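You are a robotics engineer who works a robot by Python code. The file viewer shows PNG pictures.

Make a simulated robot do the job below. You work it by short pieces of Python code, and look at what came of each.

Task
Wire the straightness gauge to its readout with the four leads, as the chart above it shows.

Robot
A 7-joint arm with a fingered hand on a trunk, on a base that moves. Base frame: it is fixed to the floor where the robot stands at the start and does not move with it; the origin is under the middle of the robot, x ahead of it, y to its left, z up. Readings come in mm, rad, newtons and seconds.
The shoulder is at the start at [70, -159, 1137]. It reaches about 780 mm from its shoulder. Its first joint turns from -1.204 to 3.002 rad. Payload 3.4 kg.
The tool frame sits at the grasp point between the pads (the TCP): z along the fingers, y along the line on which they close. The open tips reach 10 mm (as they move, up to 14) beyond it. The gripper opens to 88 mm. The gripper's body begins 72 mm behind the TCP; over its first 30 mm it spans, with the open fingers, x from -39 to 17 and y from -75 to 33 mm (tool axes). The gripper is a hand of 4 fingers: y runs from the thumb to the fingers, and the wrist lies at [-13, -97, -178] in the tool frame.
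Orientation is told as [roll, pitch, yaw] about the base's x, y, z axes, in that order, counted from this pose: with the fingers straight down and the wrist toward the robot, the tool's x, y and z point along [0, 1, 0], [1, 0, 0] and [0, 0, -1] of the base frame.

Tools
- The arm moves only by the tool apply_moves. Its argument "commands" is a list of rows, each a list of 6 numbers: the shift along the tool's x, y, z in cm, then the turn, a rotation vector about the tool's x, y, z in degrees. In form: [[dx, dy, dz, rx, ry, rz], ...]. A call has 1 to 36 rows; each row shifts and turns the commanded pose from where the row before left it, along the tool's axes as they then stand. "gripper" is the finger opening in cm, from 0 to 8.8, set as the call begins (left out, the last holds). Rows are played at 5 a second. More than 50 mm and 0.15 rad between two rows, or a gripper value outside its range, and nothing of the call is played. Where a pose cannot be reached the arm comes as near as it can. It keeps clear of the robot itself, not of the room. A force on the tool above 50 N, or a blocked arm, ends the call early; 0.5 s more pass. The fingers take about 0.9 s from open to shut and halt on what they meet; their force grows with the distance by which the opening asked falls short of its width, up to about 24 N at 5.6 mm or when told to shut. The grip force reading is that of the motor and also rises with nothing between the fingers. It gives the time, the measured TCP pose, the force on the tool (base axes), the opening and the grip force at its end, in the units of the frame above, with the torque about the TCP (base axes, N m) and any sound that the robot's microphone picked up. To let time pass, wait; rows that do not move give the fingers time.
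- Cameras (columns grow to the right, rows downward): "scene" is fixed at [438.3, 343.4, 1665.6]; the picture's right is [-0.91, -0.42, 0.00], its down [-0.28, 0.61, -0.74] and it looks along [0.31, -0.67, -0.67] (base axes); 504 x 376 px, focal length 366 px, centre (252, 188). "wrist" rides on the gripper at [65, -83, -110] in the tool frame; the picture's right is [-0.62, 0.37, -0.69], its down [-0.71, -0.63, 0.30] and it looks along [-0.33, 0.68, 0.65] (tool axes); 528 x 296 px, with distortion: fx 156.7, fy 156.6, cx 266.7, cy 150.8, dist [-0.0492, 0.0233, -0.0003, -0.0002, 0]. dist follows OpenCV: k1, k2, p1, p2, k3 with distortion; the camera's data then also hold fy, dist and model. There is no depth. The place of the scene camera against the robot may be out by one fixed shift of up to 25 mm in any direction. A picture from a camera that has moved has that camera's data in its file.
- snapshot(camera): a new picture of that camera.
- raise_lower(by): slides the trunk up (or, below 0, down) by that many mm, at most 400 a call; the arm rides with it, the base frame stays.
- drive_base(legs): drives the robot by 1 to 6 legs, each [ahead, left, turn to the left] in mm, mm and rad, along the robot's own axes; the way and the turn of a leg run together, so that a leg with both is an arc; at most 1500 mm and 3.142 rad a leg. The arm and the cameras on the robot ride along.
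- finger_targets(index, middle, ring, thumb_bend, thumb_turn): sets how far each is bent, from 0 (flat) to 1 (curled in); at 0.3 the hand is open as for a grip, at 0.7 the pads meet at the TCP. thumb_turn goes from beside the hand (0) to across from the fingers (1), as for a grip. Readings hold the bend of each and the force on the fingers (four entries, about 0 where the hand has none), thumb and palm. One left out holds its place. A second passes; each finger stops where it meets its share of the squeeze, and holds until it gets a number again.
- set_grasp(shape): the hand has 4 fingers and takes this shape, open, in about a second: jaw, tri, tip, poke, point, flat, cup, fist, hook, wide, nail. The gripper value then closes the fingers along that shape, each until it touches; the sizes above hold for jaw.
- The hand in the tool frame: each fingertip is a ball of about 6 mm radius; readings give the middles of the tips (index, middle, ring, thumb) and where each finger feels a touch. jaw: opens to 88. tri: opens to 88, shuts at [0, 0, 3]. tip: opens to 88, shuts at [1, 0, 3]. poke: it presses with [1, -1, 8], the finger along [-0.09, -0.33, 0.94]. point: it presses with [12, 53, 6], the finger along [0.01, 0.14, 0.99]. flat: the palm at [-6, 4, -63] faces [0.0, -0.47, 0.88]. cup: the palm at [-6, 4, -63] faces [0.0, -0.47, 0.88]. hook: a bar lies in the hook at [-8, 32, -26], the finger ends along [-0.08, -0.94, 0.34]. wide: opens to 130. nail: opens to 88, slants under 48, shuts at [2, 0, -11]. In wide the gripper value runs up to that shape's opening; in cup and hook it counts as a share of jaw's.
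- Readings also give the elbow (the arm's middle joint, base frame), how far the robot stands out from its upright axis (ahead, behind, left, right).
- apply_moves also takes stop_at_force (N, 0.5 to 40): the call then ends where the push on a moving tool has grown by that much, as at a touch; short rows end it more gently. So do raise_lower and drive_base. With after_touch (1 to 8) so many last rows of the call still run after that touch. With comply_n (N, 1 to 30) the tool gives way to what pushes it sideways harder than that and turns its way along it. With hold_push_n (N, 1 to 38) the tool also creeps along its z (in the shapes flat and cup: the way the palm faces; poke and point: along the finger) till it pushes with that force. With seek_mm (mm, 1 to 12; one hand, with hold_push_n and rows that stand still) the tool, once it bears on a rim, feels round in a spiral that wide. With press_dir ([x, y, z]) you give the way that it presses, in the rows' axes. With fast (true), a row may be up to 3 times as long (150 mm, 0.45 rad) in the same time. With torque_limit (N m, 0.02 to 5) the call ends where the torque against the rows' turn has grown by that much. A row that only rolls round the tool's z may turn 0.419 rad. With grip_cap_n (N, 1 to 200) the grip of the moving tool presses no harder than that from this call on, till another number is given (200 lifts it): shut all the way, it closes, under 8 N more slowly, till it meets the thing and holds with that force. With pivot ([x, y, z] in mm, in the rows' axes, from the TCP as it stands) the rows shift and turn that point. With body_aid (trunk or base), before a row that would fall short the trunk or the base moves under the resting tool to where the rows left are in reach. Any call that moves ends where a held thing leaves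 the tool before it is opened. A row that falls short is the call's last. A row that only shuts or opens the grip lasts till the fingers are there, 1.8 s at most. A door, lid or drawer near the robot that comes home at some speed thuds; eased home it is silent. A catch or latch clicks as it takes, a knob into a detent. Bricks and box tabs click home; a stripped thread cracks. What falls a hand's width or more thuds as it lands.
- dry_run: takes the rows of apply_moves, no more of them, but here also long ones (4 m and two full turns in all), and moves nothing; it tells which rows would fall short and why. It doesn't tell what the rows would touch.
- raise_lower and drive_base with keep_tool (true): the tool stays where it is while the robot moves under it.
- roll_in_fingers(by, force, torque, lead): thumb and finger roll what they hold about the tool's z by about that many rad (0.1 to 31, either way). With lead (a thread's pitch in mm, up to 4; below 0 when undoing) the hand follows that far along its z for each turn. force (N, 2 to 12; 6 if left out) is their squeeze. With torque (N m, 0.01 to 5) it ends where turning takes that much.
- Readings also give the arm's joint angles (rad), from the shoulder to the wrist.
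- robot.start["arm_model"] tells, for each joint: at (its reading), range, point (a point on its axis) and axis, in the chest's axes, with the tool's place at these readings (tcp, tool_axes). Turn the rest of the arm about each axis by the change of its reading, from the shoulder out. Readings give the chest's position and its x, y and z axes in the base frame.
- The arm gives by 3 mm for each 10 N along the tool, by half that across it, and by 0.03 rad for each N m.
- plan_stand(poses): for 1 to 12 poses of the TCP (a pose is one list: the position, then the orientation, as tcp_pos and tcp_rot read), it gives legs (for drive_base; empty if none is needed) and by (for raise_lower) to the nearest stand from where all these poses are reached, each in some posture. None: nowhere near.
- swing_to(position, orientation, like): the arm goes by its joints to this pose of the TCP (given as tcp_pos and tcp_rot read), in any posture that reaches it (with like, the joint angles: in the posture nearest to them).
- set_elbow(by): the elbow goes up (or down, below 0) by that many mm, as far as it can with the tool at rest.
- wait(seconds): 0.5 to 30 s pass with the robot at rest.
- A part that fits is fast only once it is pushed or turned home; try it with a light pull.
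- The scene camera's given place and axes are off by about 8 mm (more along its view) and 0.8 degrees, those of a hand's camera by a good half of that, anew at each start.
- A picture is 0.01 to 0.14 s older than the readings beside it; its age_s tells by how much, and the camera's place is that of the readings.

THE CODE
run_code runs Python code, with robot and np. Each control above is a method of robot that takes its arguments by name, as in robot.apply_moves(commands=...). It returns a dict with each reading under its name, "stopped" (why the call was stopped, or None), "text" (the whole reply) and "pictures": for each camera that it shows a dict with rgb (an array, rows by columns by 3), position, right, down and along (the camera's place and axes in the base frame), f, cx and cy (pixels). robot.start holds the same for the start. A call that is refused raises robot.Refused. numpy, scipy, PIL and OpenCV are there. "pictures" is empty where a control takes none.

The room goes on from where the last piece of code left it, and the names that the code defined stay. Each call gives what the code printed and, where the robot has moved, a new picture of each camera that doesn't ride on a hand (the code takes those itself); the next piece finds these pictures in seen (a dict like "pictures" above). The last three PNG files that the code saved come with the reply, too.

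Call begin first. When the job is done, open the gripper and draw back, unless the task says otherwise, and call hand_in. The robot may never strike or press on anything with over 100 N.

Request:
begin()

```text
The code runs in /workdir/runs/start0.
t: 0.0
tcp_pos: [269.1, -439.8, 1008.1]
tcp_rot: [0.0, -0.001, -0.001]
wrist_force: [-0.3, 0.0, 0.1]
moment: [0.01, -0.02, -0.03]
opening: 87.7
gripper_force: 0.0
shape: jaw
bend: [0.3, 0.3, 0.3, 0.3, 0.97]
finger forces: [0.0, 0.1, 0.0, 0.0, 0.0, 0.1]
fingertips: [[4.9, 49.2, 0.9], [-7.9, 50.3, 2.7], [-22.8, 50.6, 0.4], [0.1, -49.7, 1.5]]
joint angles: [2.864, 0.202, -1.265, 2.192, -1.932, 0.883, 0.977]
elbow: [151.2, -240.7, 1395.1]
trunk travel left (down, up): [-760.0, 80.0]
robot x, y, heading: [-2.5, 1.3, -0.001]
stands out: [333.0, 225.0, 222.0, 504.0]
chest position: [-1.3, -1.2, 1136.5]
chest axes: [[1.0, 0.0, 0.0001], [0.0, 1.0, 0.0015], [-0.0001, -0.0015, 1.0]]
at 0 s; pictures: scene
```

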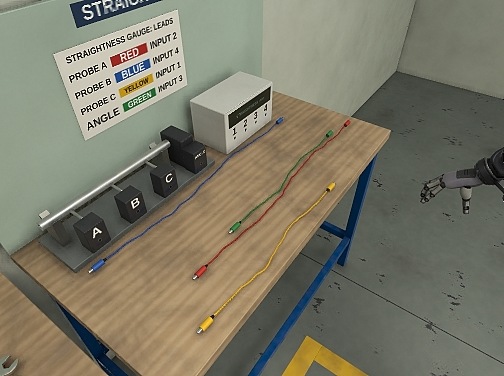

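```python
import json
from PIL import Image
for k,v in robot.start.items():
    if k!='pictures': print(k,':',v)
for k,v in robot.start['pictures'].items():
    print(k,{a:b for a,b in v.items() if a!='rgb'})
im=Image.fromarray(robot.start['pictures']['scene']['rgb'])
im.resize((1512,1128),Image.LANCZOS).save('s0.png')
r=robot.snapshot(camera='wrist')
print(r.keys())
p=r['pictures']['wrist']; print({a:b for a,b in p.items() if a!='rgb'})
Image.fromarray(p['rgb']).resize((1056,592),Image.LANCZOS).save('w0.png')
```

```text
stopped : None
text : t: 0.0
tcp_pos: [269.1, -439.8, 1008.1]
tcp_rot: [0.0, -0.001, -0.001]
wrist_force: [-0.3, 0.0, 0.1]
moment: [0.01, -0.02, -0.03]
opening: 87.7
gripper_force: 0.0
shape: jaw
bend: [0.3, 0.3, 0.3, 0.3, 0.97]
finger forces: [0.0, 0.1, 0.0, 0.0, 0.0, 0.1]
fingertips: [[4.9, 49.2, 0.9], [-7.9, 50.3, 2.7], [-22.8, 50.6, 0.4], [0.1, -49.7, 1.5]]
joint angles: [2.864, 0.202, -1.265, 2.192, -1.932, 0.883, 0.977]
elbow: [151.2, -240.7, 1395.1]
trunk travel left (down, up): [-760.0, 80.0]
robot x, y, heading: [-2.5, 1.3, -0.001]
stands out: [333.0, 225.0, 222.0, 504.0]
chest position: [-1.3, -1.2, 1136.5]
chest axes: [[1.0, 0.0, 0.0001], [0.0, 1.0, 0.0015], [-0.0001, -0.0015, 1.0]]
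t : 0.0
tcp_pos : [269.1, -439.8, 1008.1]
tcp_rot : [0.0, -0.001, -0.001]
wrist_force : [-0.3, 0.0, 0.1]
moment : [0.01, -0.02, -0.03]
opening : 87.7
gripper_force : 0.0
shape : jaw
bend : [0.3, 0.3, 0.3, 0.3, 0.97]
finger forces : [0.0, 0.1, 0.0, 0.0, 0.0, 0.1]
fingertips : [[4.9, 49.2, 0.9], [-7.9, 50.3, 2.7], [-22.8, 50.6, 0.4], [0.1, -49.7, 1.5]]
joint angles : [2.864, 0.202, -1.265, 2.192, -1.932, 0.883, 0.977]
elbow : [151.2, -240.7, 1395.1]
trunk travel left (down, up) : [-760.0, 80.0]
robot x, y, heading : [-2.5, 1.3, -0.001]
stands out : [333.0, 225.0, 222.0, 504.0]
chest position : [-1.3, -1.2, 1136.5]
chest axes : [[1.0, 0.0, 0.0001], [0.0, 1.0, 0.0015], [-0.0001, -0.0015, 1.0]]
arm_model : {'at': [2.86443, 0.20298, -1.26519, 2.19301, -1.93121, 0.88366, 0.97791], 'range': [[-1.15192, 2.96706], [-0.40143, 2.56563], [-2.56563, 2.56563], [0.03491, 2.51327], [-2.86234, 2.86234], [-2.00713, 2.00713], [-3.00197, 3.00197]], 'point': [[70.1, -90.4, 0.4], [70.1, -157.1, 0.5], [92.6, -173.9, 79.6], [151.8, -239.8, 256.5], [165.4, -320.1, 202.4], [172.6, -447.8, 50.3], [205.6, -447.9, 6.3]], 'axis': [[0.0, -1.0, 0.0015], [0.9618, -0.0004, -0.2737], [0.2681, -0.2002, 0.9424], [0.9338, 0.2944, -0.2031], [0.0362, -0.6427, -0.7653], [0.6624, -0.558, 0.4999], [0.6014, -0.0018, -0.7989]], 'slides': [False, False, False, False, False, False, False], 'tcp': [269.4, -435.6, -127.6], 'tool_axes': [[0.0004, 1.0, -0.002], [1.0, -0.0004, -0.0005], [-0.0005, -0.002, -1.0]]}
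scene {'position': array([ 438.3,  343.4, 1665.6]), 'right': array([-0.9055, -0.4244,  0.    ]), 'down': array([-0.2848,  0.6077, -0.7414]), 'along': array([ 0.3146, -0.6713, -0.6711]), 'f': 366.3, 'cx': 252.0, 'cy': 188.0, 'age_s': 0.096}
wrist {'position': array([ 186. , -372.6, 1117.9]), 'right': array([ 0.3701, -0.6202,  0.6917]), 'down': array([-0.629 , -0.7152, -0.3048]), 'along': array([ 0.6837, -0.3223, -0.6547]), 'f': 156.7, 'cx': 266.7, 'cy': 150.8, 'fy': 156.6, 'dist': array([-0.0492,  0.0233, -0.0003, -0.0002,  0.    ]), 'model': 'radial', 'age_s': 0.045}
dict_keys(['stopped', 'text', 'taken', 'pictures'])
{'position': array([ 186. , -372.6, 1117.9]), 'right': array([ 0.3701, -0.6202,  0.6917]), 'down': array([-0.629 , -0.7152, -0.3048]), 'along': array([ 0.6837, -0.3223, -0.6547]), 'f': 156.7, 'cx': 266.7, 'cy': 150.8, 'fy': 156.6, 'dist': array([-0.0492,  0.0233, -0.0003, -0.0002,  0.    ]), 'model': 'radial', 'age_s': 0.045}
at 0 s; pictures: s0.png, w0.png
```

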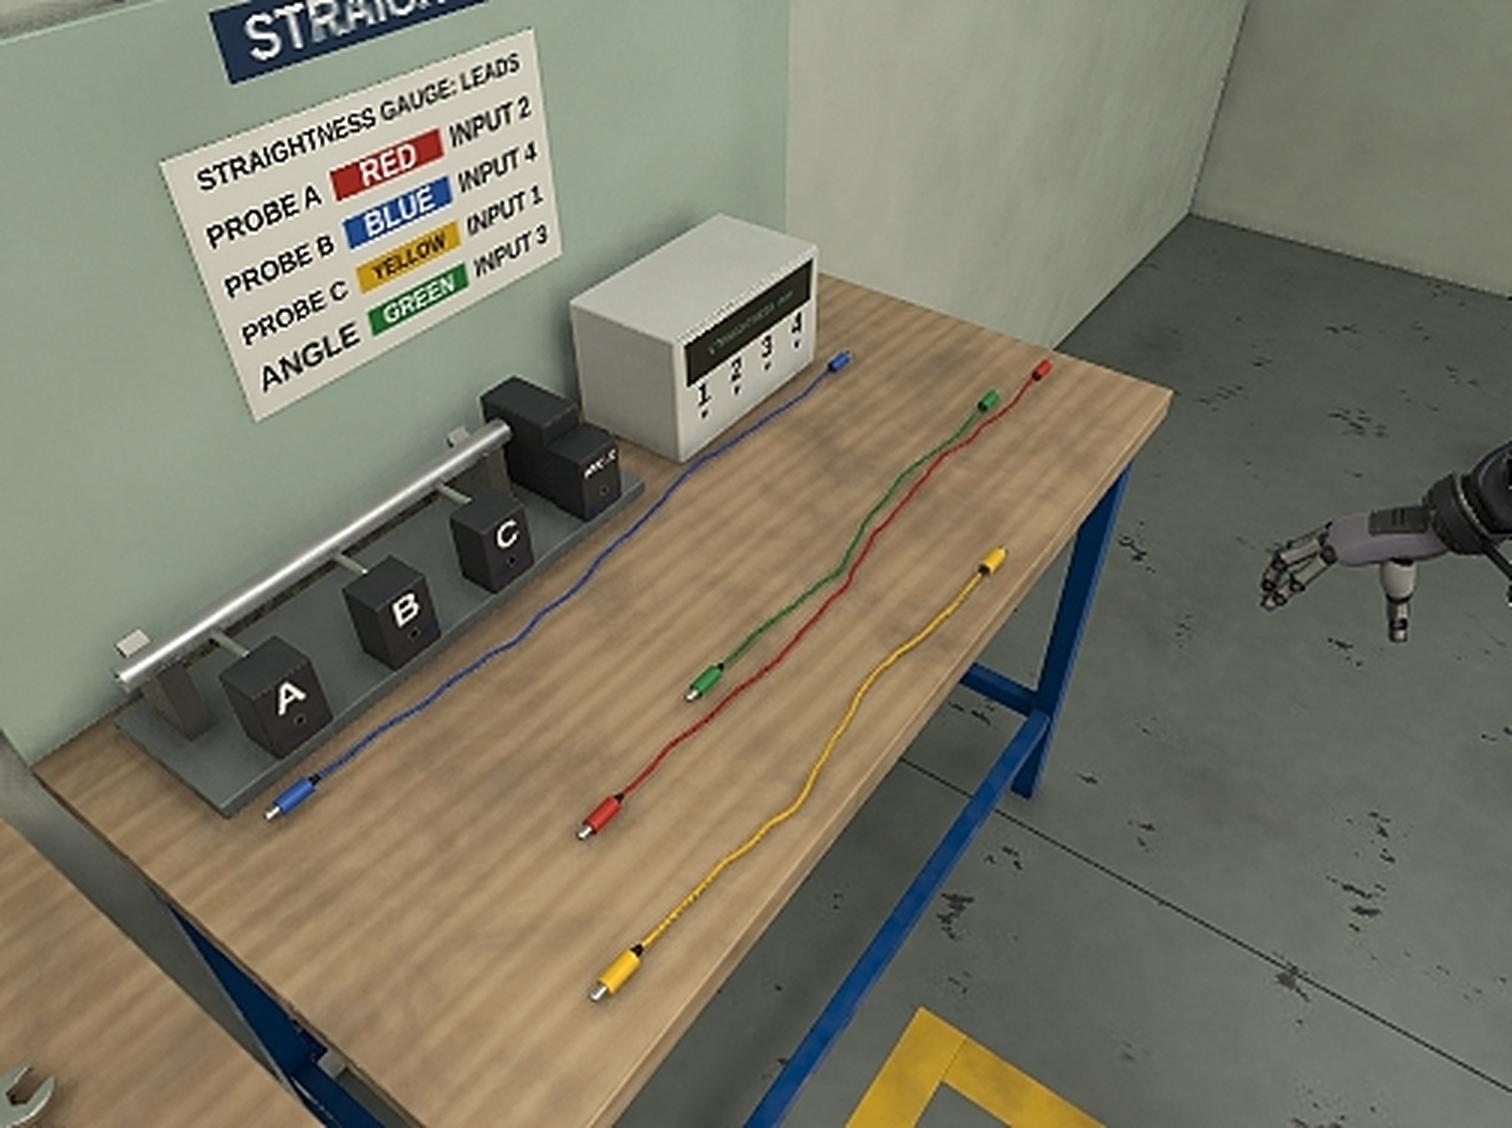

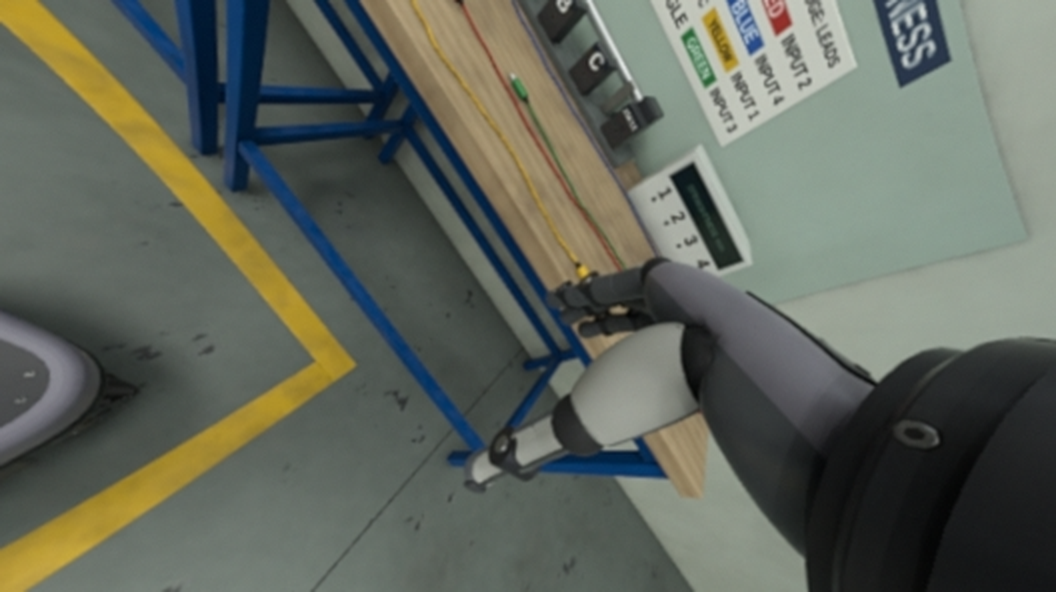

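```python
import cv2, time
from scipy.spatial.transform import Rotation as Rot
from PIL import ImageDraw
np.set_printoptions(precision=3,suppress=True,linewidth=150)
R0=np.array([[0,1,0],[1,0,0],[0,0,-1.]]).T
def rpy2R(r): return Rot.from_euler('xyz',r).as_matrix()@R0
def R2rpy(R): return Rot.from_matrix(R@R0.T).as_euler('xyz')
def ray(p,uv):
    K=np.array([[p['f'],0,p['cx']],[0,p.get('fy',p['f']),p['cy']],[0,0,1.]])
    d=np.array(p.get('dist',np.zeros(5)),float)
    xy=cv2.undistortPointsIter(np.array([[uv]],float),K,d,None,None,(3,50,1e-9))[0,0]
    v=xy[0]*p['right']+xy[1]*p['down']+p['along']
    return np.array(p['position'],float),v/np.linalg.norm(v)
def proj(p,X):
    X=np.atleast_2d(np.array(X,float))-p['position']
    c=np.stack([X@p['right'],X@p['down'],X@p['along']],1)
    x=c[:,0]/c[:,2];y=c[:,1]/c[:,2]
    k1,k2,p1,p2,k3=p.get('dist',np.zeros(5))
    r2=x*x+y*y;s=1+k1*r2+k2*r2*r2+k3*r2**3
    xd=x*s+2*p1*x*y+p2*(r2+2*x*x);yd=y*s+p1*(r2+2*y*y)+2*p2*x*y
    return np.stack([p['f']*xd+p['cx'],p.get('fy',p['f'])*yd+p['cy']],1).squeeze()
def onplane(p,uv,val,ax=2):
    o,v=ray(p,uv);return o+v*(val-o[ax])/v[ax]
def tri(obs):
    A=np.zeros((3,3));b=np.zeros(3)
    for p,uv in obs:
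        o,v=ray(p,uv);M=np.eye(3)-np.outer(v,v);A+=M;b+=M@o
    X=np.linalg.solve(A,b)
    return X,[np.round(proj(p,X)-uv,1) for p,uv in obs]
S0=robot.start['pictures']['scene'];W0=robot.start['pictures']['wrist']
def u(uv,k): return (np.array(uv,float)+.5)/k-.5
for n,a,b in [('green L',(706,683),(519,88)),('yellow R',(993,560),(582,270)),('in1',(705,413),(654,199)),('in2',(737,389),(665,226)),('in3',(768,366),(677,252)),('corner',(1172,392),(702,497)),('C',(507,535),(596,61))]:
    print(n,tri([(S0,u(a,3)),(W0,u(b,2))]))
```

```text
green L (array([ 778.031, -268.41 ,  869.729]), [array([0.3, 3. ]), array([2.5, 0. ])])
yellow R (array([ 578.156, -545.944,  875.641]), [array([-0.2,  3.4]), array([3.5, 0.2])])
in1 (array([ 960.371, -619.712,  911.114]), [array([-0.5,  2.1]), array([1.7, 0.1])])
in2 (array([ 954.103, -693.401,  902.633]), [array([-0.6,  2.2]), array([1.8, 0.2])])
in3 (array([ 946.476, -769.246,  896.211]), [array([-0.6,  1.9]), array([1.6, 0.2])])
corner (array([  464.668, -1016.968,   850.006]), [array([-0.3,  0.4]), array([0.6, 0.4])])
C (array([1018.02 , -302.098,  942.585]), [array([-0.2,  2.9]), array([ 2.1, -0.1])])
at 0 s; pictures: none, as the robot has not moved
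```

```python
for n,a in [('blueL',(293,797)),('blueR',(840,362)),('greenL',(706,683)),('greenR',(989,402)),('redL',(602,815)),('redR',(1042,370)),('yelL',(619,972)),('yelR',(993,560)),('corner',(1172,392)),('edge',(612,1120)),('edge',(900,750)),('backL',(35,772)),('backR',(820,275)),('leftedge',(420,1120)),('box FL',(682,462)),('box FR',(815,365)),('plate FL',(226,818)),('plate FR',(645,490))]:
    print(n,onplane(S0,u(a,3),860))
im=Image.fromarray(S0['rgb'])
im.crop((30,110,230,290)).resize((1400,1260),Image.BICUBIC).save('a.png')
im.crop((170,60,400,220)).resize((1380,960),Image.BICUBIC).save('b.png')
```

```text
blueL [1058.165  -10.722  860.   ]
blueR [ 888.983 -886.724  860.   ]
greenL [ 788.181 -285.82   860.   ]
greenR [ 676.156 -878.42   860.   ]
redL [ 800.468 -110.533  860.   ]
redR [ 632.849 -984.297  860.   ]
yelL [713.308   8.678 860.   ]
yelR [ 584.804 -579.811  860.   ]
corner [  463.692 -1004.028   860.   ]
edge [661.934 105.79  860.   ]
edge [ 588.932 -288.417  860.   ]
backL [1288.74    67.181  860.   ]
backR [ 1010.752 -1107.024   860.   ]
leftedge [783.835 162.924 860.   ]
box FL [ 978.075 -593.009  860.   ]
box FR [ 917.066 -865.081  860.   ]
plate FL [1095.358   31.115  860.   ]
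plate FR [ 991.803 -525.845  860.   ]
at 0 s; pictures: a.png, b.png
```

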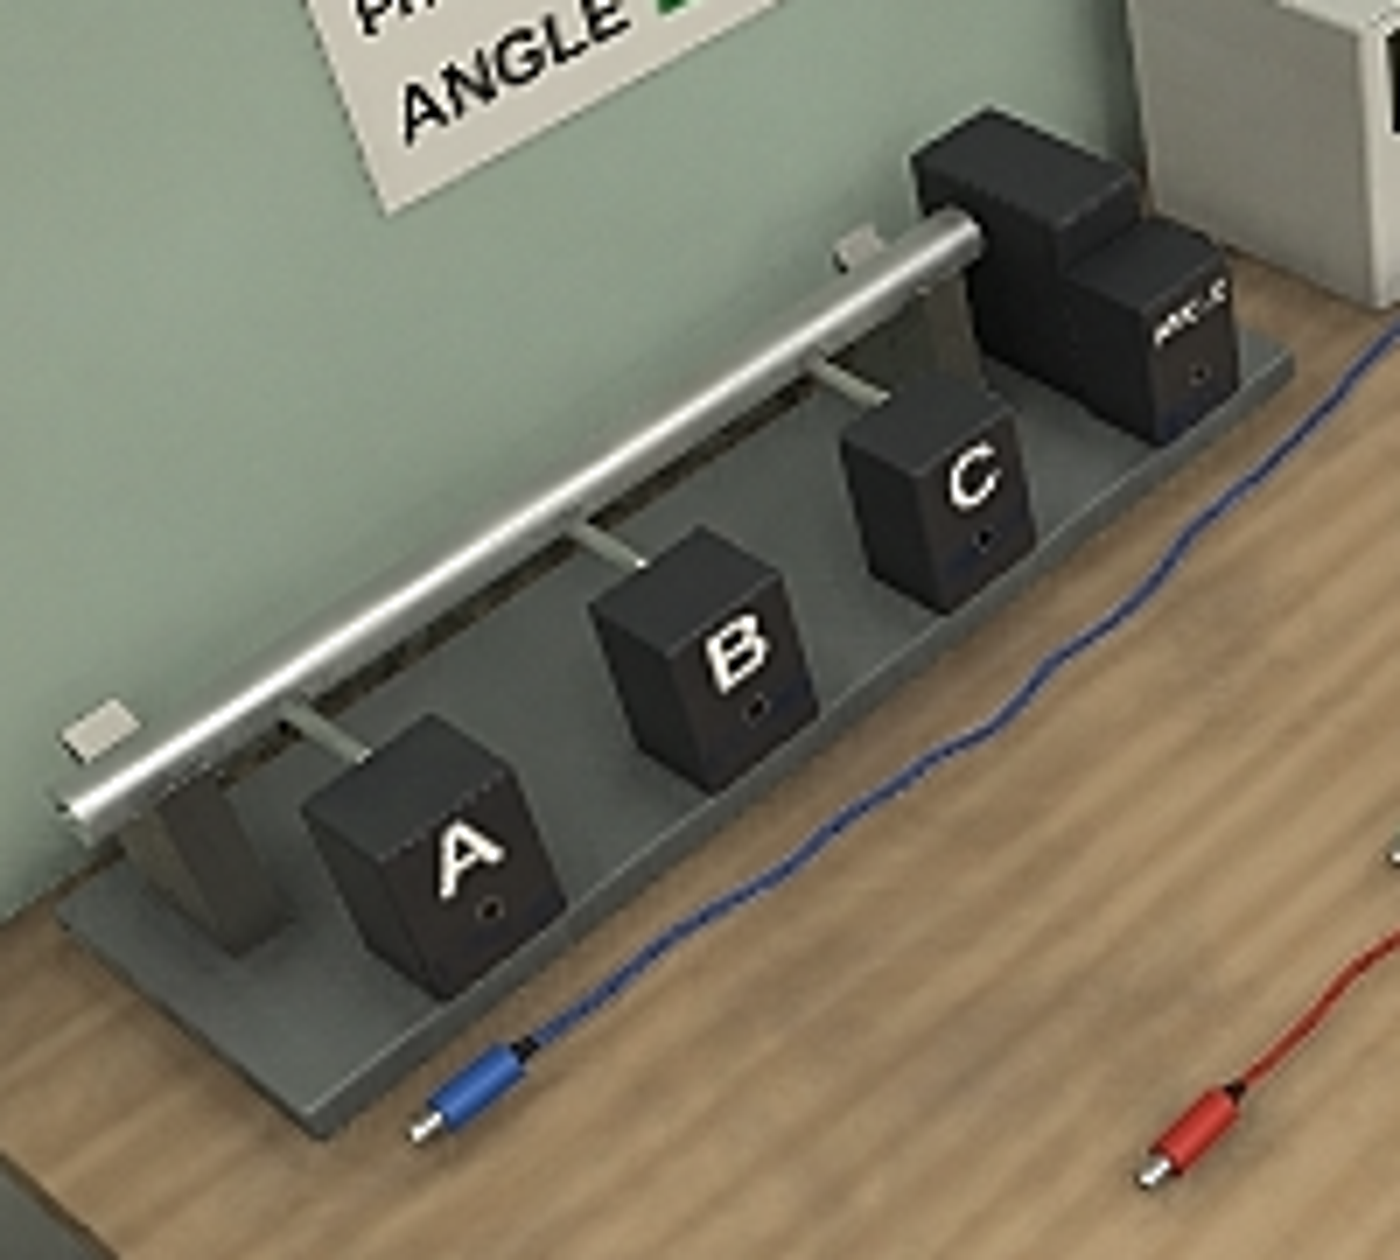

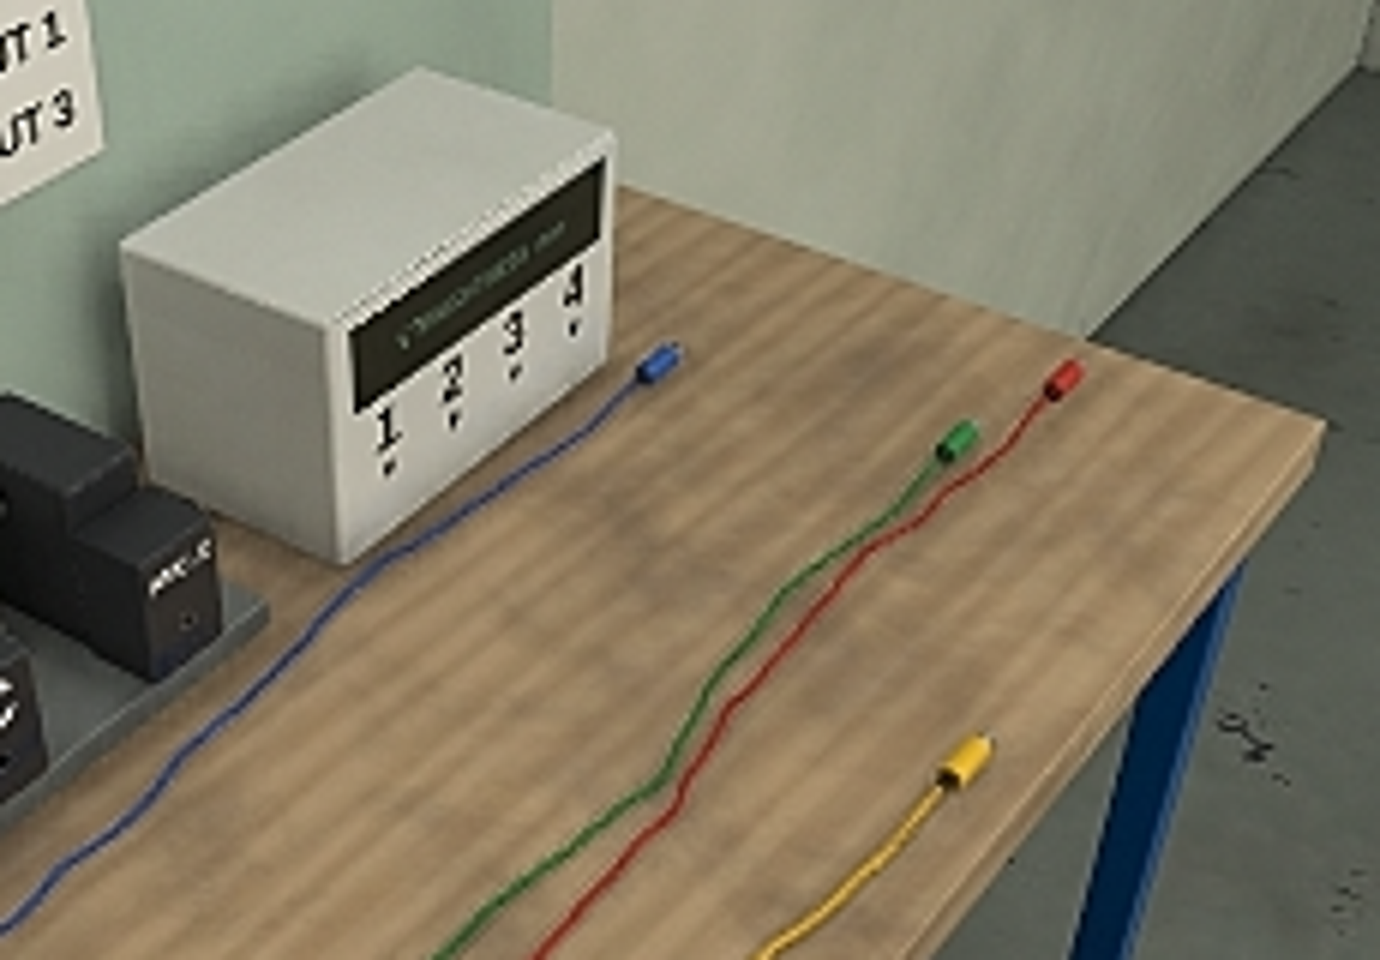

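```python
TH=-0.19
def Rz(a): return Rot.from_euler('z',a).as_matrix()
def toT(X): return np.array(X)@Rz(TH)
def toB(X): return np.array(X,float)@Rz(TH).T
for z in (0,100,200,300): print('base front',z,onplane(W0,u((103,375),2),z))
# front rail/leg
print('leg foot',toT(tri([(S0,u((1025,797),3)),(W0,u((452,458),2))])[0]))
print('rail end',toT(tri([(S0,u((1042,715),3)),(W0,u((480,445),2))])[0]))
print('box top FL',tri([(S0,u((675,342),3)),(W0,u((699,146),2))]))
print('box top FR',tri([(S0,u((818,247),3)),(W0,u((752,264),2))]))
def show(r,keys=('stopped','tcp_pos','tcp_rot','wrist_force','opening','gripper_force')):
    print({k:r.get(k) for k in keys})
for sh in ('tri','tip','nail'):
    r=robot.set_grasp(shape=sh)
    r=robot.apply_moves(commands=[[0]*6]*5,gripper=1.6)
    print(sh,r['fingertips'],r['bend'],r['opening'])
    p=robot.snapshot(camera='wrist')['pictures']['wrist']
    Image.fromarray(p['rgb']).resize((1056,592),Image.LANCZOS).save(sh+'.png')
print(r['text'])
```

```text
base front 0 [ 202.035 -128.453    0.   ]
base front 100 [ 200.601 -150.293  100.   ]
base front 200 [ 199.167 -172.133  200.   ]
base front 300 [ 197.732 -193.973  300.   ]
leg foot [ 680.408 -870.763  -40.309]
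rail end [ 657.965 -774.175  285.535]
box top FL (array([ 964.132, -564.841, 1039.39 ]), [array([-0.5,  1.6]), array([1.4, 0. ])])
box top FR (array([ 918.49 , -857.471, 1031.23 ]), [array([-0.5,  1.1]), array([1.1, 0.2])])
tri [[7.8, 14.0, 2.9], [-7.4, 15.1, 3.0], [-20.3, -6.0, -46.5], [-0.4, -15.6, 2.0]] [0.63, 0.63, 0.95, 0.62, 1.0] 16.4
tip [[0.3, 14.4, 3.4], [-6.6, -2.8, -39.1], [-20.3, -6.0, -46.5], [-0.1, -14.7, 3.3]] [0.62, 0.93, 0.95, 0.63, 1.0] 14.8
nail [[2.8, 14.1, -10.3], [-6.6, -2.8, -39.1], [-20.3, -6.0, -46.5], [2.0, -14.0, -11.5]] [0.72, 0.93, 0.95, 0.5, 1.0] 16.3
t: 11.2
tcp_pos: [268.2, -437.6, 1008.3]
tcp_rot: [0.0, -0.001, -0.001]
wrist_force: [0.4, 0.5, 0.3]
mean force: [-0.1, 0.1, -0.04]
moment: [0.03, -0.04, 0.01]
opening: 16.3
gripper_force: 0.1
shape: nail
bend: [0.72, 0.93, 0.95, 0.5, 1.0]
finger forces: [0.1, 0.1, 0.1, 0.1, 0.0, 0.1]
fingertips: [[2.8, 14.1, -10.3], [-6.6, -2.8, -39.1], [-20.3, -6.0, -46.5], [2.0, -14.0, -11.5]]
joint angles: [2.864, 0.197, -1.265, 2.197, -1.932, 0.887, 0.981]
elbow: [151.2, -240.7, 1393.5]
joints allow a turn about the tool's z of: [4.712, -4.014]
trunk travel left (down, up): [-760.0, 80.0]
robot x, y, heading: [-2.5, 1.3, -0.001]
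stands out: [319.0, 225.0, 222.0, 503.0]
chest position: [-1.3, -1.2, 1136.5]
chest axes: [[1.0, 0.0, 0.0001], [0.0, 1.0, 0.0015], [-0.0001, -0.0015, 1.0]]
at 11 s; pictures: scene, tri.png, tip.png, nail.png
```

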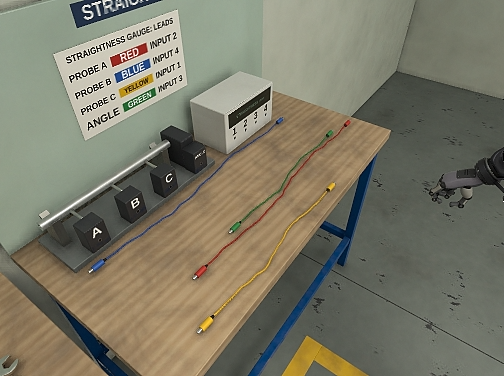

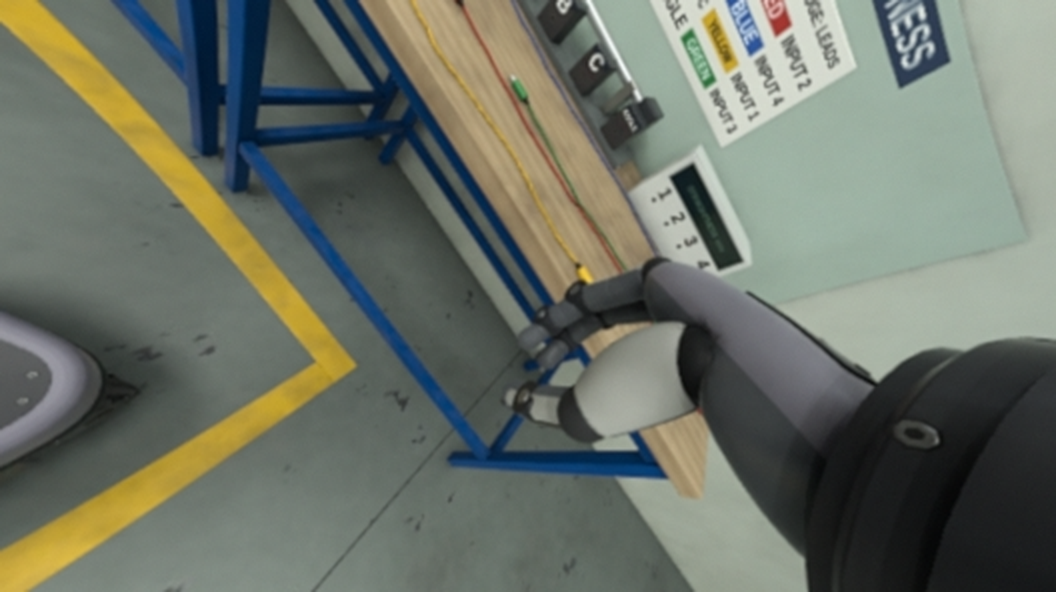

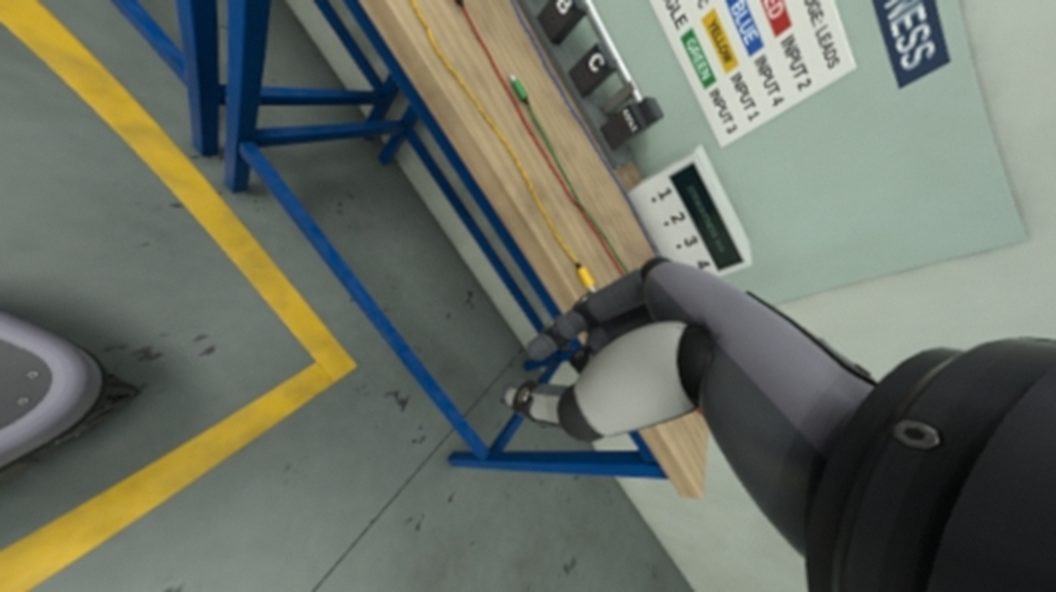

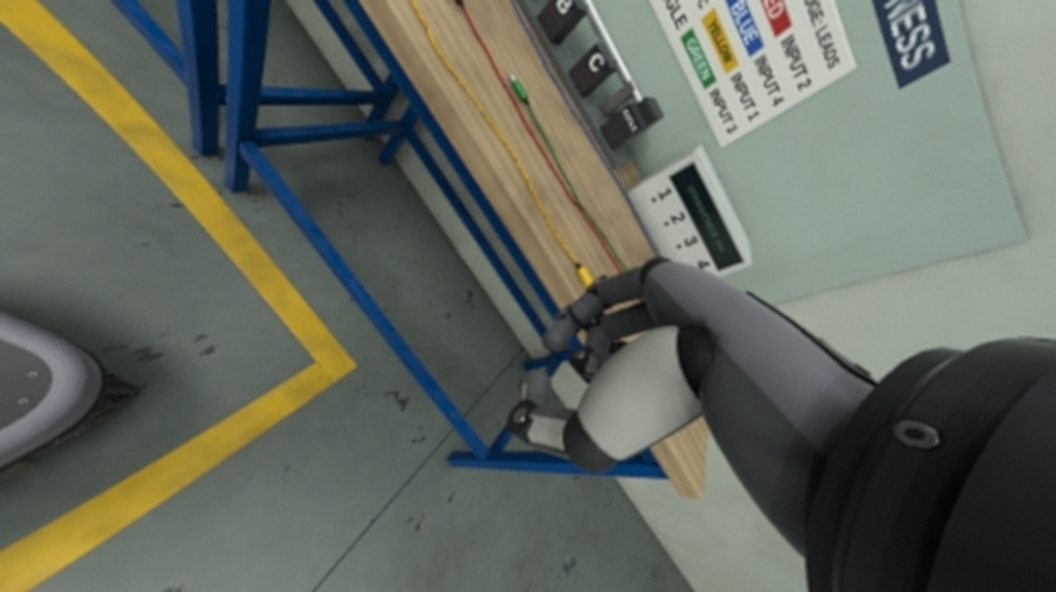

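```python
from scipy.optimize import least_squares
AM=robot.start['arm_model']
q0=np.array(AM['at']);PT=np.array(AM['point']);AX=np.array(AM['axis']);AX/=np.linalg.norm(AX,axis=1)[:,None]
RG=np.array(AM['range']);T0=np.array(AM['tcp']);RT0=np.array(AM['tool_axes']).T
def rod(a,t):
    K=np.array([[0,-a[2],a[1]],[a[2],0,-a[0]],[-a[1],a[0],0]]);return np.eye(3)+np.sin(t)*K+(1-np.cos(t))*K@K
def fk(q,allp=False):
    R=np.eye(3);t=np.zeros(3);pts=[]
    for i in range(7):
        pts.append(R@PT[i]+t)
        Ri=rod(AX[i],q[i]-q0[i]);ti=PT[i]-Ri@PT[i]
        t=R@ti+t;R=R@Ri
    if allp: return R@T0+t,R@RT0,np.array(pts)
    return R@T0+t,R@RT0
def ik(p,R,qs,w=0.02):
    mid=RG.mean(1);hw=(RG[:,1]-RG[:,0])/2
    def f(q):
        a,b=fk(q)
        return np.r_[(a-p),300*Rot.from_matrix(b@R.T).as_rotvec(),w*10*(q-qs),1.0*((q-mid)/hw)**5]
    s=least_squares(f,np.clip(qs,RG[:,0]+.02,RG[:,1]-.02),bounds=(RG[:,0]+.01,RG[:,1]-.01),max_nfev=60)
    return s.x,np.linalg.norm(s.fun[:6])
def toolR(pinang,sgn,tilt):
    """table-frame tool axes; pin heading pinang (0=+u); sgn=+1 pin along +x tool; tilt: fingers lean toward the pin"""
    d=np.array([np.cos(pinang),np.sin(pinang),0]);up=np.array([0,0,1.])
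    z=-np.cos(tilt)*up+np.sin(tilt)*d
    x=sgn*(np.cos(tilt)*d+np.sin(tilt)*up)
    return np.stack([x,np.cross(z,x),z],1)
t=np.radians(20)
print(RT0.T@(PT[5]-T0),RT0.T@(PT[6]-T0))
for hd in (0,30,60,90):
  for bu in (375,):
    for name,(p,R) in dict(pickL=([1040,0,870],toolR(np.pi/2,1,t)),pickLn=([700,0,870],toolR(np.pi/2,1,t)),insL=([1050,0,905],toolR(0,1,t)),pickR=([1040,0,870],toolR(-np.pi/2,-1,t)),pickRn=([685,0,870],toolR(-np.pi/2,-1,t)),insR=([1050,0,905],toolR(0,-1,t))).items():
        out=[]
        for dv in (-200,-100,0,100,200):
            H=Rz(np.radians(hd)); sh=H@np.array([70,-157,0])
            c=np.array([bu,-dv-sh[1],1137])
            q,e=ik(H.T@(np.array(p)-c),H.T@R,q0)
            marg=np.min(np.minimum(q-RG[:,0],RG[:,1]-q))
            out.append('%5.1f/%.2f/%.2f'%(e,marg,q[3]))
        print(hd,name,out)
```

```text
[ -12.595  -96.884 -177.827] [ -12.593  -63.862 -133.844]
0 pickL ['  2.0/0.17/0.20', '  0.0/0.57/0.93', '  0.0/0.45/1.13', '  0.0/0.70/1.16', '  0.0/0.44/1.04']
0 pickLn ['  0.0/0.40/2.11', '  0.0/0.10/2.42', ' 27.5/0.01/2.50', ' 40.2/0.01/2.50', '  5.4/0.01/2.50']
0 insL ['  0.0/0.52/0.83', '  0.0/0.41/0.93', '  0.0/0.30/0.84', '  0.0/0.18/0.40', ' 32.4/0.01/0.22']
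0 pickR ['  0.0/0.81/1.00', '  0.0/0.56/1.16', '  0.0/0.43/1.16', '  0.0/0.27/1.01', '  0.0/0.19/0.57']
0 pickRn ['  4.6/0.01/2.50', ' 51.7/0.01/2.50', ' 49.8/0.01/2.50', '  5.5/0.01/2.50', '  0.0/0.28/2.23']
0 insR [' 48.4/0.16/0.20', ' 15.1/0.17/0.20', '  0.0/0.44/0.52', '  0.0/0.31/0.67', '  0.0/0.18/0.49']
30 pickL ['  0.0/0.97/1.09', '  0.0/0.76/1.40', '  0.0/0.79/1.56', '  0.0/0.72/1.59', '  0.0/0.53/1.49']
30 pickLn ['  0.0/0.29/2.22', ' 11.2/0.01/2.50', ' 68.7/0.01/2.50', ' 92.0/0.01/2.50', ' 44.9/0.01/2.50']
30 insL ['  0.0/0.76/1.37', '  0.0/0.51/1.44', '  0.0/0.39/1.38', '  0.0/0.34/1.17', '  0.0/0.32/0.73']
30 pickR ['  0.0/0.80/1.46', '  0.0/0.54/1.58', '  0.0/0.40/1.59', '  0.0/0.52/1.46', '  0.0/0.48/1.19']
30 pickRn [' 37.0/0.01/2.50', '100.6/0.01/2.50', ' 93.2/0.01/2.50', ' 35.7/0.01/2.50', '  0.0/0.18/2.34']
30 insR ['  0.0/0.30/0.34', '  0.0/0.74/1.01', '  0.0/0.84/1.23', '  0.0/0.67/1.30', '  0.0/0.51/1.22']
60 pickL ['  0.0/0.74/1.28', '  0.0/0.74/1.57', '  0.0/0.75/1.72', '  0.0/0.68/1.75', '  0.0/0.78/1.65']
60 pickLn ['  0.0/0.24/2.25', ' 20.1/0.01/2.50', ' 81.6/0.01/2.50', '110.3/0.01/2.50', ' 56.6/0.01/2.50']
60 insL ['  0.0/0.71/1.55', '  0.0/0.84/1.61', '  0.0/0.66/1.56', '  0.0/0.53/1.37', '  0.0/0.50/1.01']
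60 pickR ['  0.0/0.88/1.62', '  0.0/0.77/1.74', '  0.0/0.67/1.75', '  0.0/0.70/1.63', '  0.0/0.70/1.37']
60 pickRn [' 45.2/0.01/2.50', '114.0/0.01/2.50', '105.3/0.01/2.50', ' 43.5/0.01/2.50', '  0.0/0.15/2.36']
60 insR ['  0.0/0.48/0.83', '  0.0/0.65/1.23', '  0.0/0.73/1.43', '  0.0/0.63/1.49', '  0.0/0.70/1.42']
90 pickL ['  0.0/0.67/1.20', '  0.0/0.81/1.50', '  0.0/0.74/1.65', '  0.0/0.73/1.68', '  0.0/0.72/1.58']
90 pickLn ['  0.1/0.22/2.24', ' 16.6/0.01/2.50', ' 76.5/0.01/2.50', '103.2/0.01/2.50', ' 52.1/0.01/2.50']
90 insL ['  0.0/0.55/1.47', '  0.0/0.65/1.54', '  0.0/0.81/1.48', '  0.0/0.81/1.29', '  0.0/0.71/0.90']
90 pickR ['  0.0/0.86/1.55', '  0.0/0.84/1.68', '  0.0/0.81/1.68', '  0.0/0.67/1.56', '  0.0/0.75/1.30']
90 pickRn [' 42.1/0.01/2.50', '109.5/0.01/2.50', '100.8/0.01/2.50', ' 40.6/0.01/2.50', '  0.0/0.16/2.35']
90 insR ['  0.0/0.25/0.68', '  0.0/0.35/1.14', '  0.0/0.59/1.35', '  0.0/0.71/1.41', '  0.0/0.76/1.34']
at 11 s; pictures: none, as the robot has not moved
```

```python
ST={}
def upd(r):
    if 'tcp_pos' in r: ST.update(r)
    return r
upd(r)
def pose(): return np.array(ST['tcp_pos'],float),rpy2R(ST['tcp_rot'])
def rows_to(p1,R1,p0=None,Rs=None,step=30,astep=0.12):
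    if p0 is None: p0,Rs=pose()
    p1=np.array(p1,float)
    rv=Rot.from_matrix(Rs.T@R1).as_rotvec()
    n=int(max(1,np.ceil(np.linalg.norm(p1-p0)/step),np.ceil(np.linalg.norm(rv)/astep)))
    rows=[];Rc=Rs.copy();dR=Rot.from_rotvec(rv/n).as_matrix()
    for i in range(n):
        rows.append(list(Rc.T@(p1-p0)/n/10)+list(np.degrees(rv/n)));Rc=Rc@dR
    return [[float(x) for x in r_] for r_ in rows]
def goto(p1,R1=None,step=30,astep=0.12,quiet=False,**kw):
    if R1 is None: R1=pose()[1]
    rows=rows_to(p1,R1,step=step,astep=astep)
    for i in range(0,len(rows),36):
        r=upd(robot.apply_moves(commands=rows[i:i+36],**kw))
        if r['stopped']: break
    p,R=pose()
    if not quiet or r['stopped']: print('goto: T',toT(p),'err',toT(p-p1),'rot %.3f'%np.linalg.norm(Rot.from_matrix(R.T@R1).as_rotvec()),'F',toT(r['wrist_force']),'stop',r['stopped'])
    return r
def gT(pT,RT=None,**kw): return goto(toB(pT),None if RT is None else Rz(TH)@RT,**kw)
def poseT():
    p,R=pose();return toT(p),Rz(TH).T@R
PICS=[]
def snap(name=None,k=2,cam='wrist'):
    p=dict(robot.snapshot(camera=cam)['pictures'][cam]);p['tp'],p['tR']=pose();p['base']=ST['robot x, y, heading'];p['id']=len(PICS);PICS.append(p)
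    if name: Image.fromarray(p['rgb']).resize((p['rgb'].shape[1]*k,p['rgb'].shape[0]*k),Image.BICUBIC).save(name+'.png')
    return p
upd(robot.set_grasp(shape='tri'))
print(robot.dry_run(commands=rows_to([330,-300,1050],rpy2R([0,0,1.9])))['text'])
```

```text
every row is in reach
fingertips at the last pose, as now bent (base frame): [[309.0, -257.0, 1047.0], [323.0, -252.0, 1047.0], [353.0, -299.0, 1097.0], [346.0, -347.0, 1048.0]]
at 12 s; pictures: scene
```

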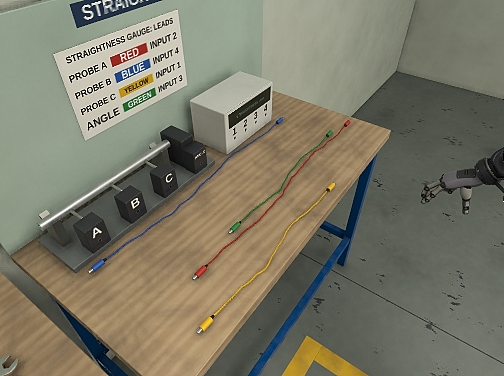

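```python
r=goto([330,-300,1050],rpy2R([0,0,1.9]));print(r['text'])
p=snap('w')
```

```text
goto: T [ 383.593 -230.809 1049.9  ] err [ 2.874  1.469 -0.1  ] rot 0.003 F [-0.2   -0.548  0.1  ] stop None
t: 15.9
tcp_pos: [333.1, -299.1, 1049.9]
tcp_rot: [0.002, 0.0, 1.902]
wrist_force: [-0.3, -0.5, 0.1]
moment: [-0.01, 0.01, 0.03]
opening: 87.0
gripper_force: 0.0
shape: tri
bend: [0.31, 0.3, 0.95, 0.33, 0.97]
finger forces: [0.1, 0.0, 0.0, 0.0, 0.0, 0.0]
fingertips: [[6.2, 47.7, 2.9], [-8.1, 49.6, 3.3], [-20.3, -6.0, -46.5], [0.0, -49.8, 0.5]]
joint angles: [2.581, -0.049, -0.846, 1.847, -2.503, 1.639, 0.155]
elbow: [234.2, -166.1, 1364.8]
joints allow a turn about the tool's z of: [1.396, -1.047]
trunk travel left (down, up): [-760.0, 80.0]
robot x, y, heading: [-2.5, 1.3, -0.001]
stands out: [428.0, 225.0, 222.0, 446.0]
chest position: [0.5, -1.0, 1138.3]
chest axes: [[1.0, 0.0, -0.0006], [0.0, 1.0, 0.0009], [0.0006, -0.0009, 1.0]]
at 16 s; pictures: scene, w.png
```

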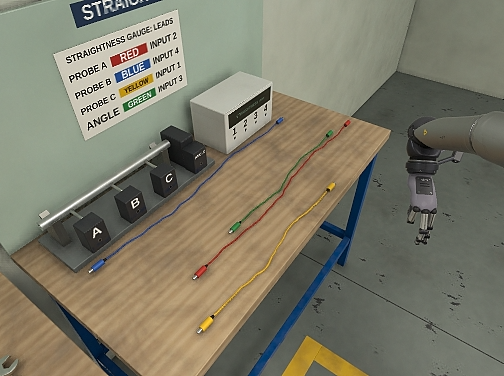

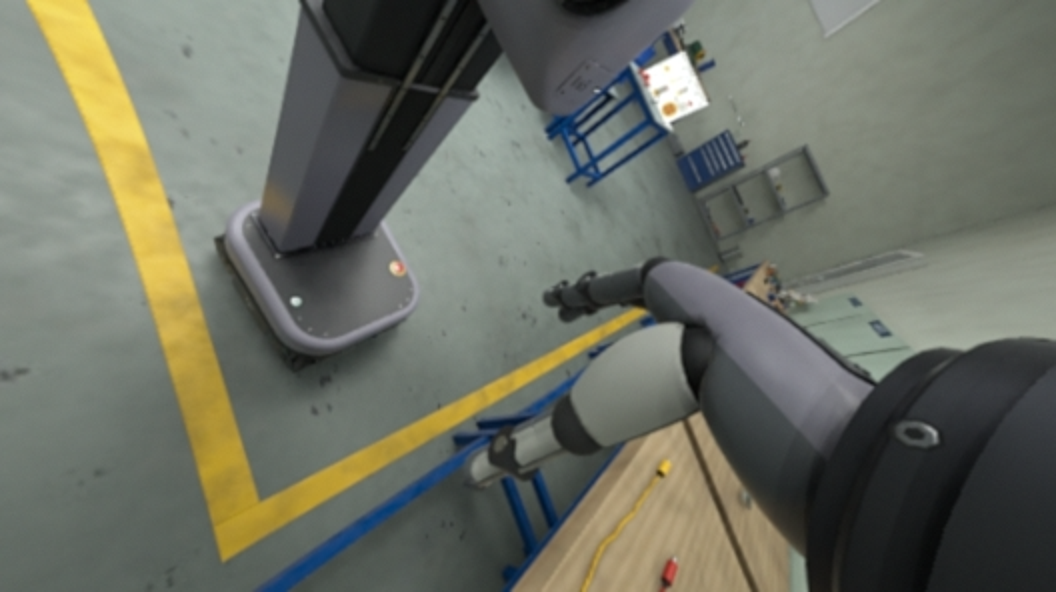

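```python
r=goto([230,-480,1120],rpy2R([0,0,0]))
def base():
    x,y,h=ST['robot x, y, heading'];return toT([x,y,0])[:2],h-TH
def drive_to(uv,hd=np.pi/2,**kw):
    x,y,h=ST['robot x, y, heading']
    d=Rz(h).T@(toB([uv[0],uv[1],0])-np.array([x,y,0]))
    legs=[]
    dh=hd+TH-h
    if abs(dh)>0.05:
        legs.append([0,0,float(dh)]);d=Rz(dh).T@d;dh=0
    legs.append([float(d[0]),float(d[1]),float(dh)])
    r=upd(robot.drive_base(legs=legs,**kw))
    print('base',base(),'tcp',poseT()[0],'stop',r['stopped'])
    return r
r=drive_to([250,-350]);print(r['text'])
p=snap('w')
```

```text
goto: T [ 315.086 -430.032 1119.3  ] err [-1.428 -2.108 -0.7  ] rot 0.005 F [-0.219 -0.449 -0.8  ] stop None
base (array([ 252.995, -352.87 ]), 1.571) tcp [ 732.963 -122.172 1119.7  ] stop None
t: 26.0
tcp_pos: [696.7, -258.4, 1119.7]
tcp_rot: [0.0, -0.006, 1.379]
wrist_force: [0.2, -0.7, -0.5]
moment: [0.02, 0.02, -0.01]
opening: 87.0
gripper_force: 0.1
shape: tri
bend: [0.31, 0.3, 0.95, 0.33, 0.97]
finger forces: [0.0, 0.1, 0.0, 0.0, 0.0, 0.0]
fingertips: [[6.2, 47.7, 2.9], [-8.1, 49.6, 3.3], [-20.3, -6.0, -46.5], [0.0, -49.8, 0.5]]
joint angles: [2.644, 0.112, -1.648, 1.92, -1.976, 1.452, 1.115]
elbow: [431.9, -233.1, 1378.9]
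trunk travel left (down, up): [-760.0, 80.0]
robot x, y, heading: [181.8, -394.3, 1.381]
stands out: [291.0, 243.0, 262.0, 542.0]
chest position: [183.4, -391.3, 1136.8]
chest axes: [[0.191, 0.9816, 0.0004], [-0.9816, 0.191, 0.0018], [0.0017, -0.0008, 1.0]]
at 26 s; pictures: scene, w.png
```

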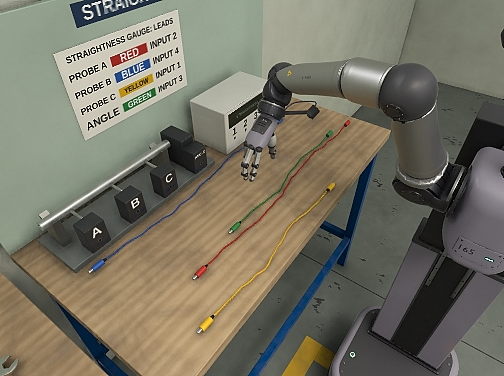

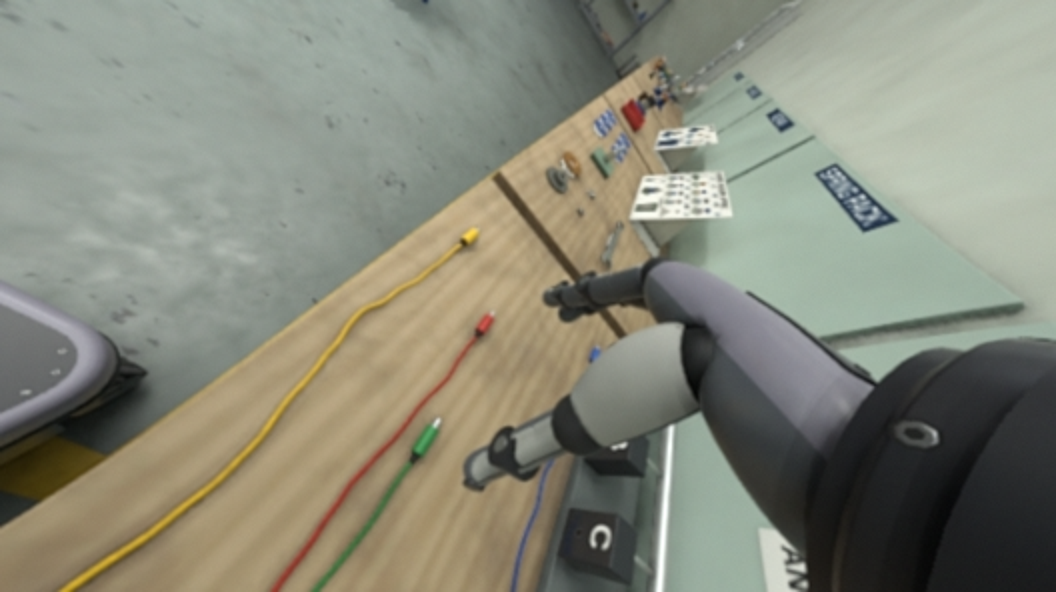

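```python
r=drive_to([335,-120]);print(r['stands out'])
def RTy(yaw,tilt=0,roll=0):
    return Rz(np.radians(yaw))@R0@Rot.from_euler('y',tilt,degrees=True).as_matrix()@Rot.from_euler('x',roll,degrees=True).as_matrix()
def sheet(ps,name,k=1.5,cols=2):
    ims=[Image.fromarray(p['rgb']).resize((int(528*k),int(296*k)),Image.BICUBIC) for p in ps]
    W,H=ims[0].size;S=Image.new('RGB',(W*cols,H*((len(ims)+cols-1)//cols)))
    for i,m in enumerate(ims):
        ImageDraw.Draw(m).text((4,4),str(ps[i]['id']),fill=(255,255,0));S.paste(m,(W*(i%cols),H*(i//cols)))
    S.save(name+'.png')
ps=[]
for pT,yaw in [([880,-60,1020],60),([900,-100,1000],20),([920,0,1000],-20),([900,0,1000],-60)]:
    d=robot.dry_run(commands=rows_to(toB(pT),Rz(TH)@RTy(yaw)))
    print(d['text'].split('\n')[0])
    if not d['text'].startswith('every'): break
    r=gT(pT,RTy(yaw));robot.wait(seconds=0.5);upd(robot.wait(seconds=0.5));print(ST['joint angles'],toT(ST['elbow']));ps.append(snap())
sheet(ps,'w')
```

```text
base (array([ 334.994, -116.836]), 1.563) tcp [ 817.281  109.216 1119.8  ] stop None
[292.0, 259.0, 266.0, 542.0]
every row is in reach
goto: T [ 879.973  -58.971 1019.6  ] err [-0.027  1.029 -0.4  ] rot 0.005 F [ 0.298  0.567 -0.4  ] stop None
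[2.674, 0.567, -1.96, 1.965, -1.735, 1.326, 0.925] [ 668.5     42.517 1340.6  ]
every row is in reach
goto: T [ 900.108 -102.247 1001.3  ] err [ 0.108 -2.247  1.3  ] rot 0.009 F [ 0.038 -0.196 -0.2  ] stop None
[2.562, 0.576, -1.936, 2.091, -1.44, 1.03, 1.311] [ 671.575   63.068 1327.4  ]
every row is in reach
goto: T [919.49    1.888 998.2  ] err [-0.51   1.888 -1.8  ] rot 0.005 F [ 0.744 -0.162  0.6  ] stop None
[2.175, 0.257, -1.546, 2.08, -1.667, 0.555, 2.578] [ 597.451  167.855 1286.8  ]
would fall short: row 3, 4, 5, 6 (row 3: joint 7 at its end (1 is at the shoulder); short by 3.0 mm and 0.087 rad; another posture of the arm reaches the last pose; with body_aid the robot looks for a place from which the rows are in reach)
at 37 s; pictures: scene, w.png
```

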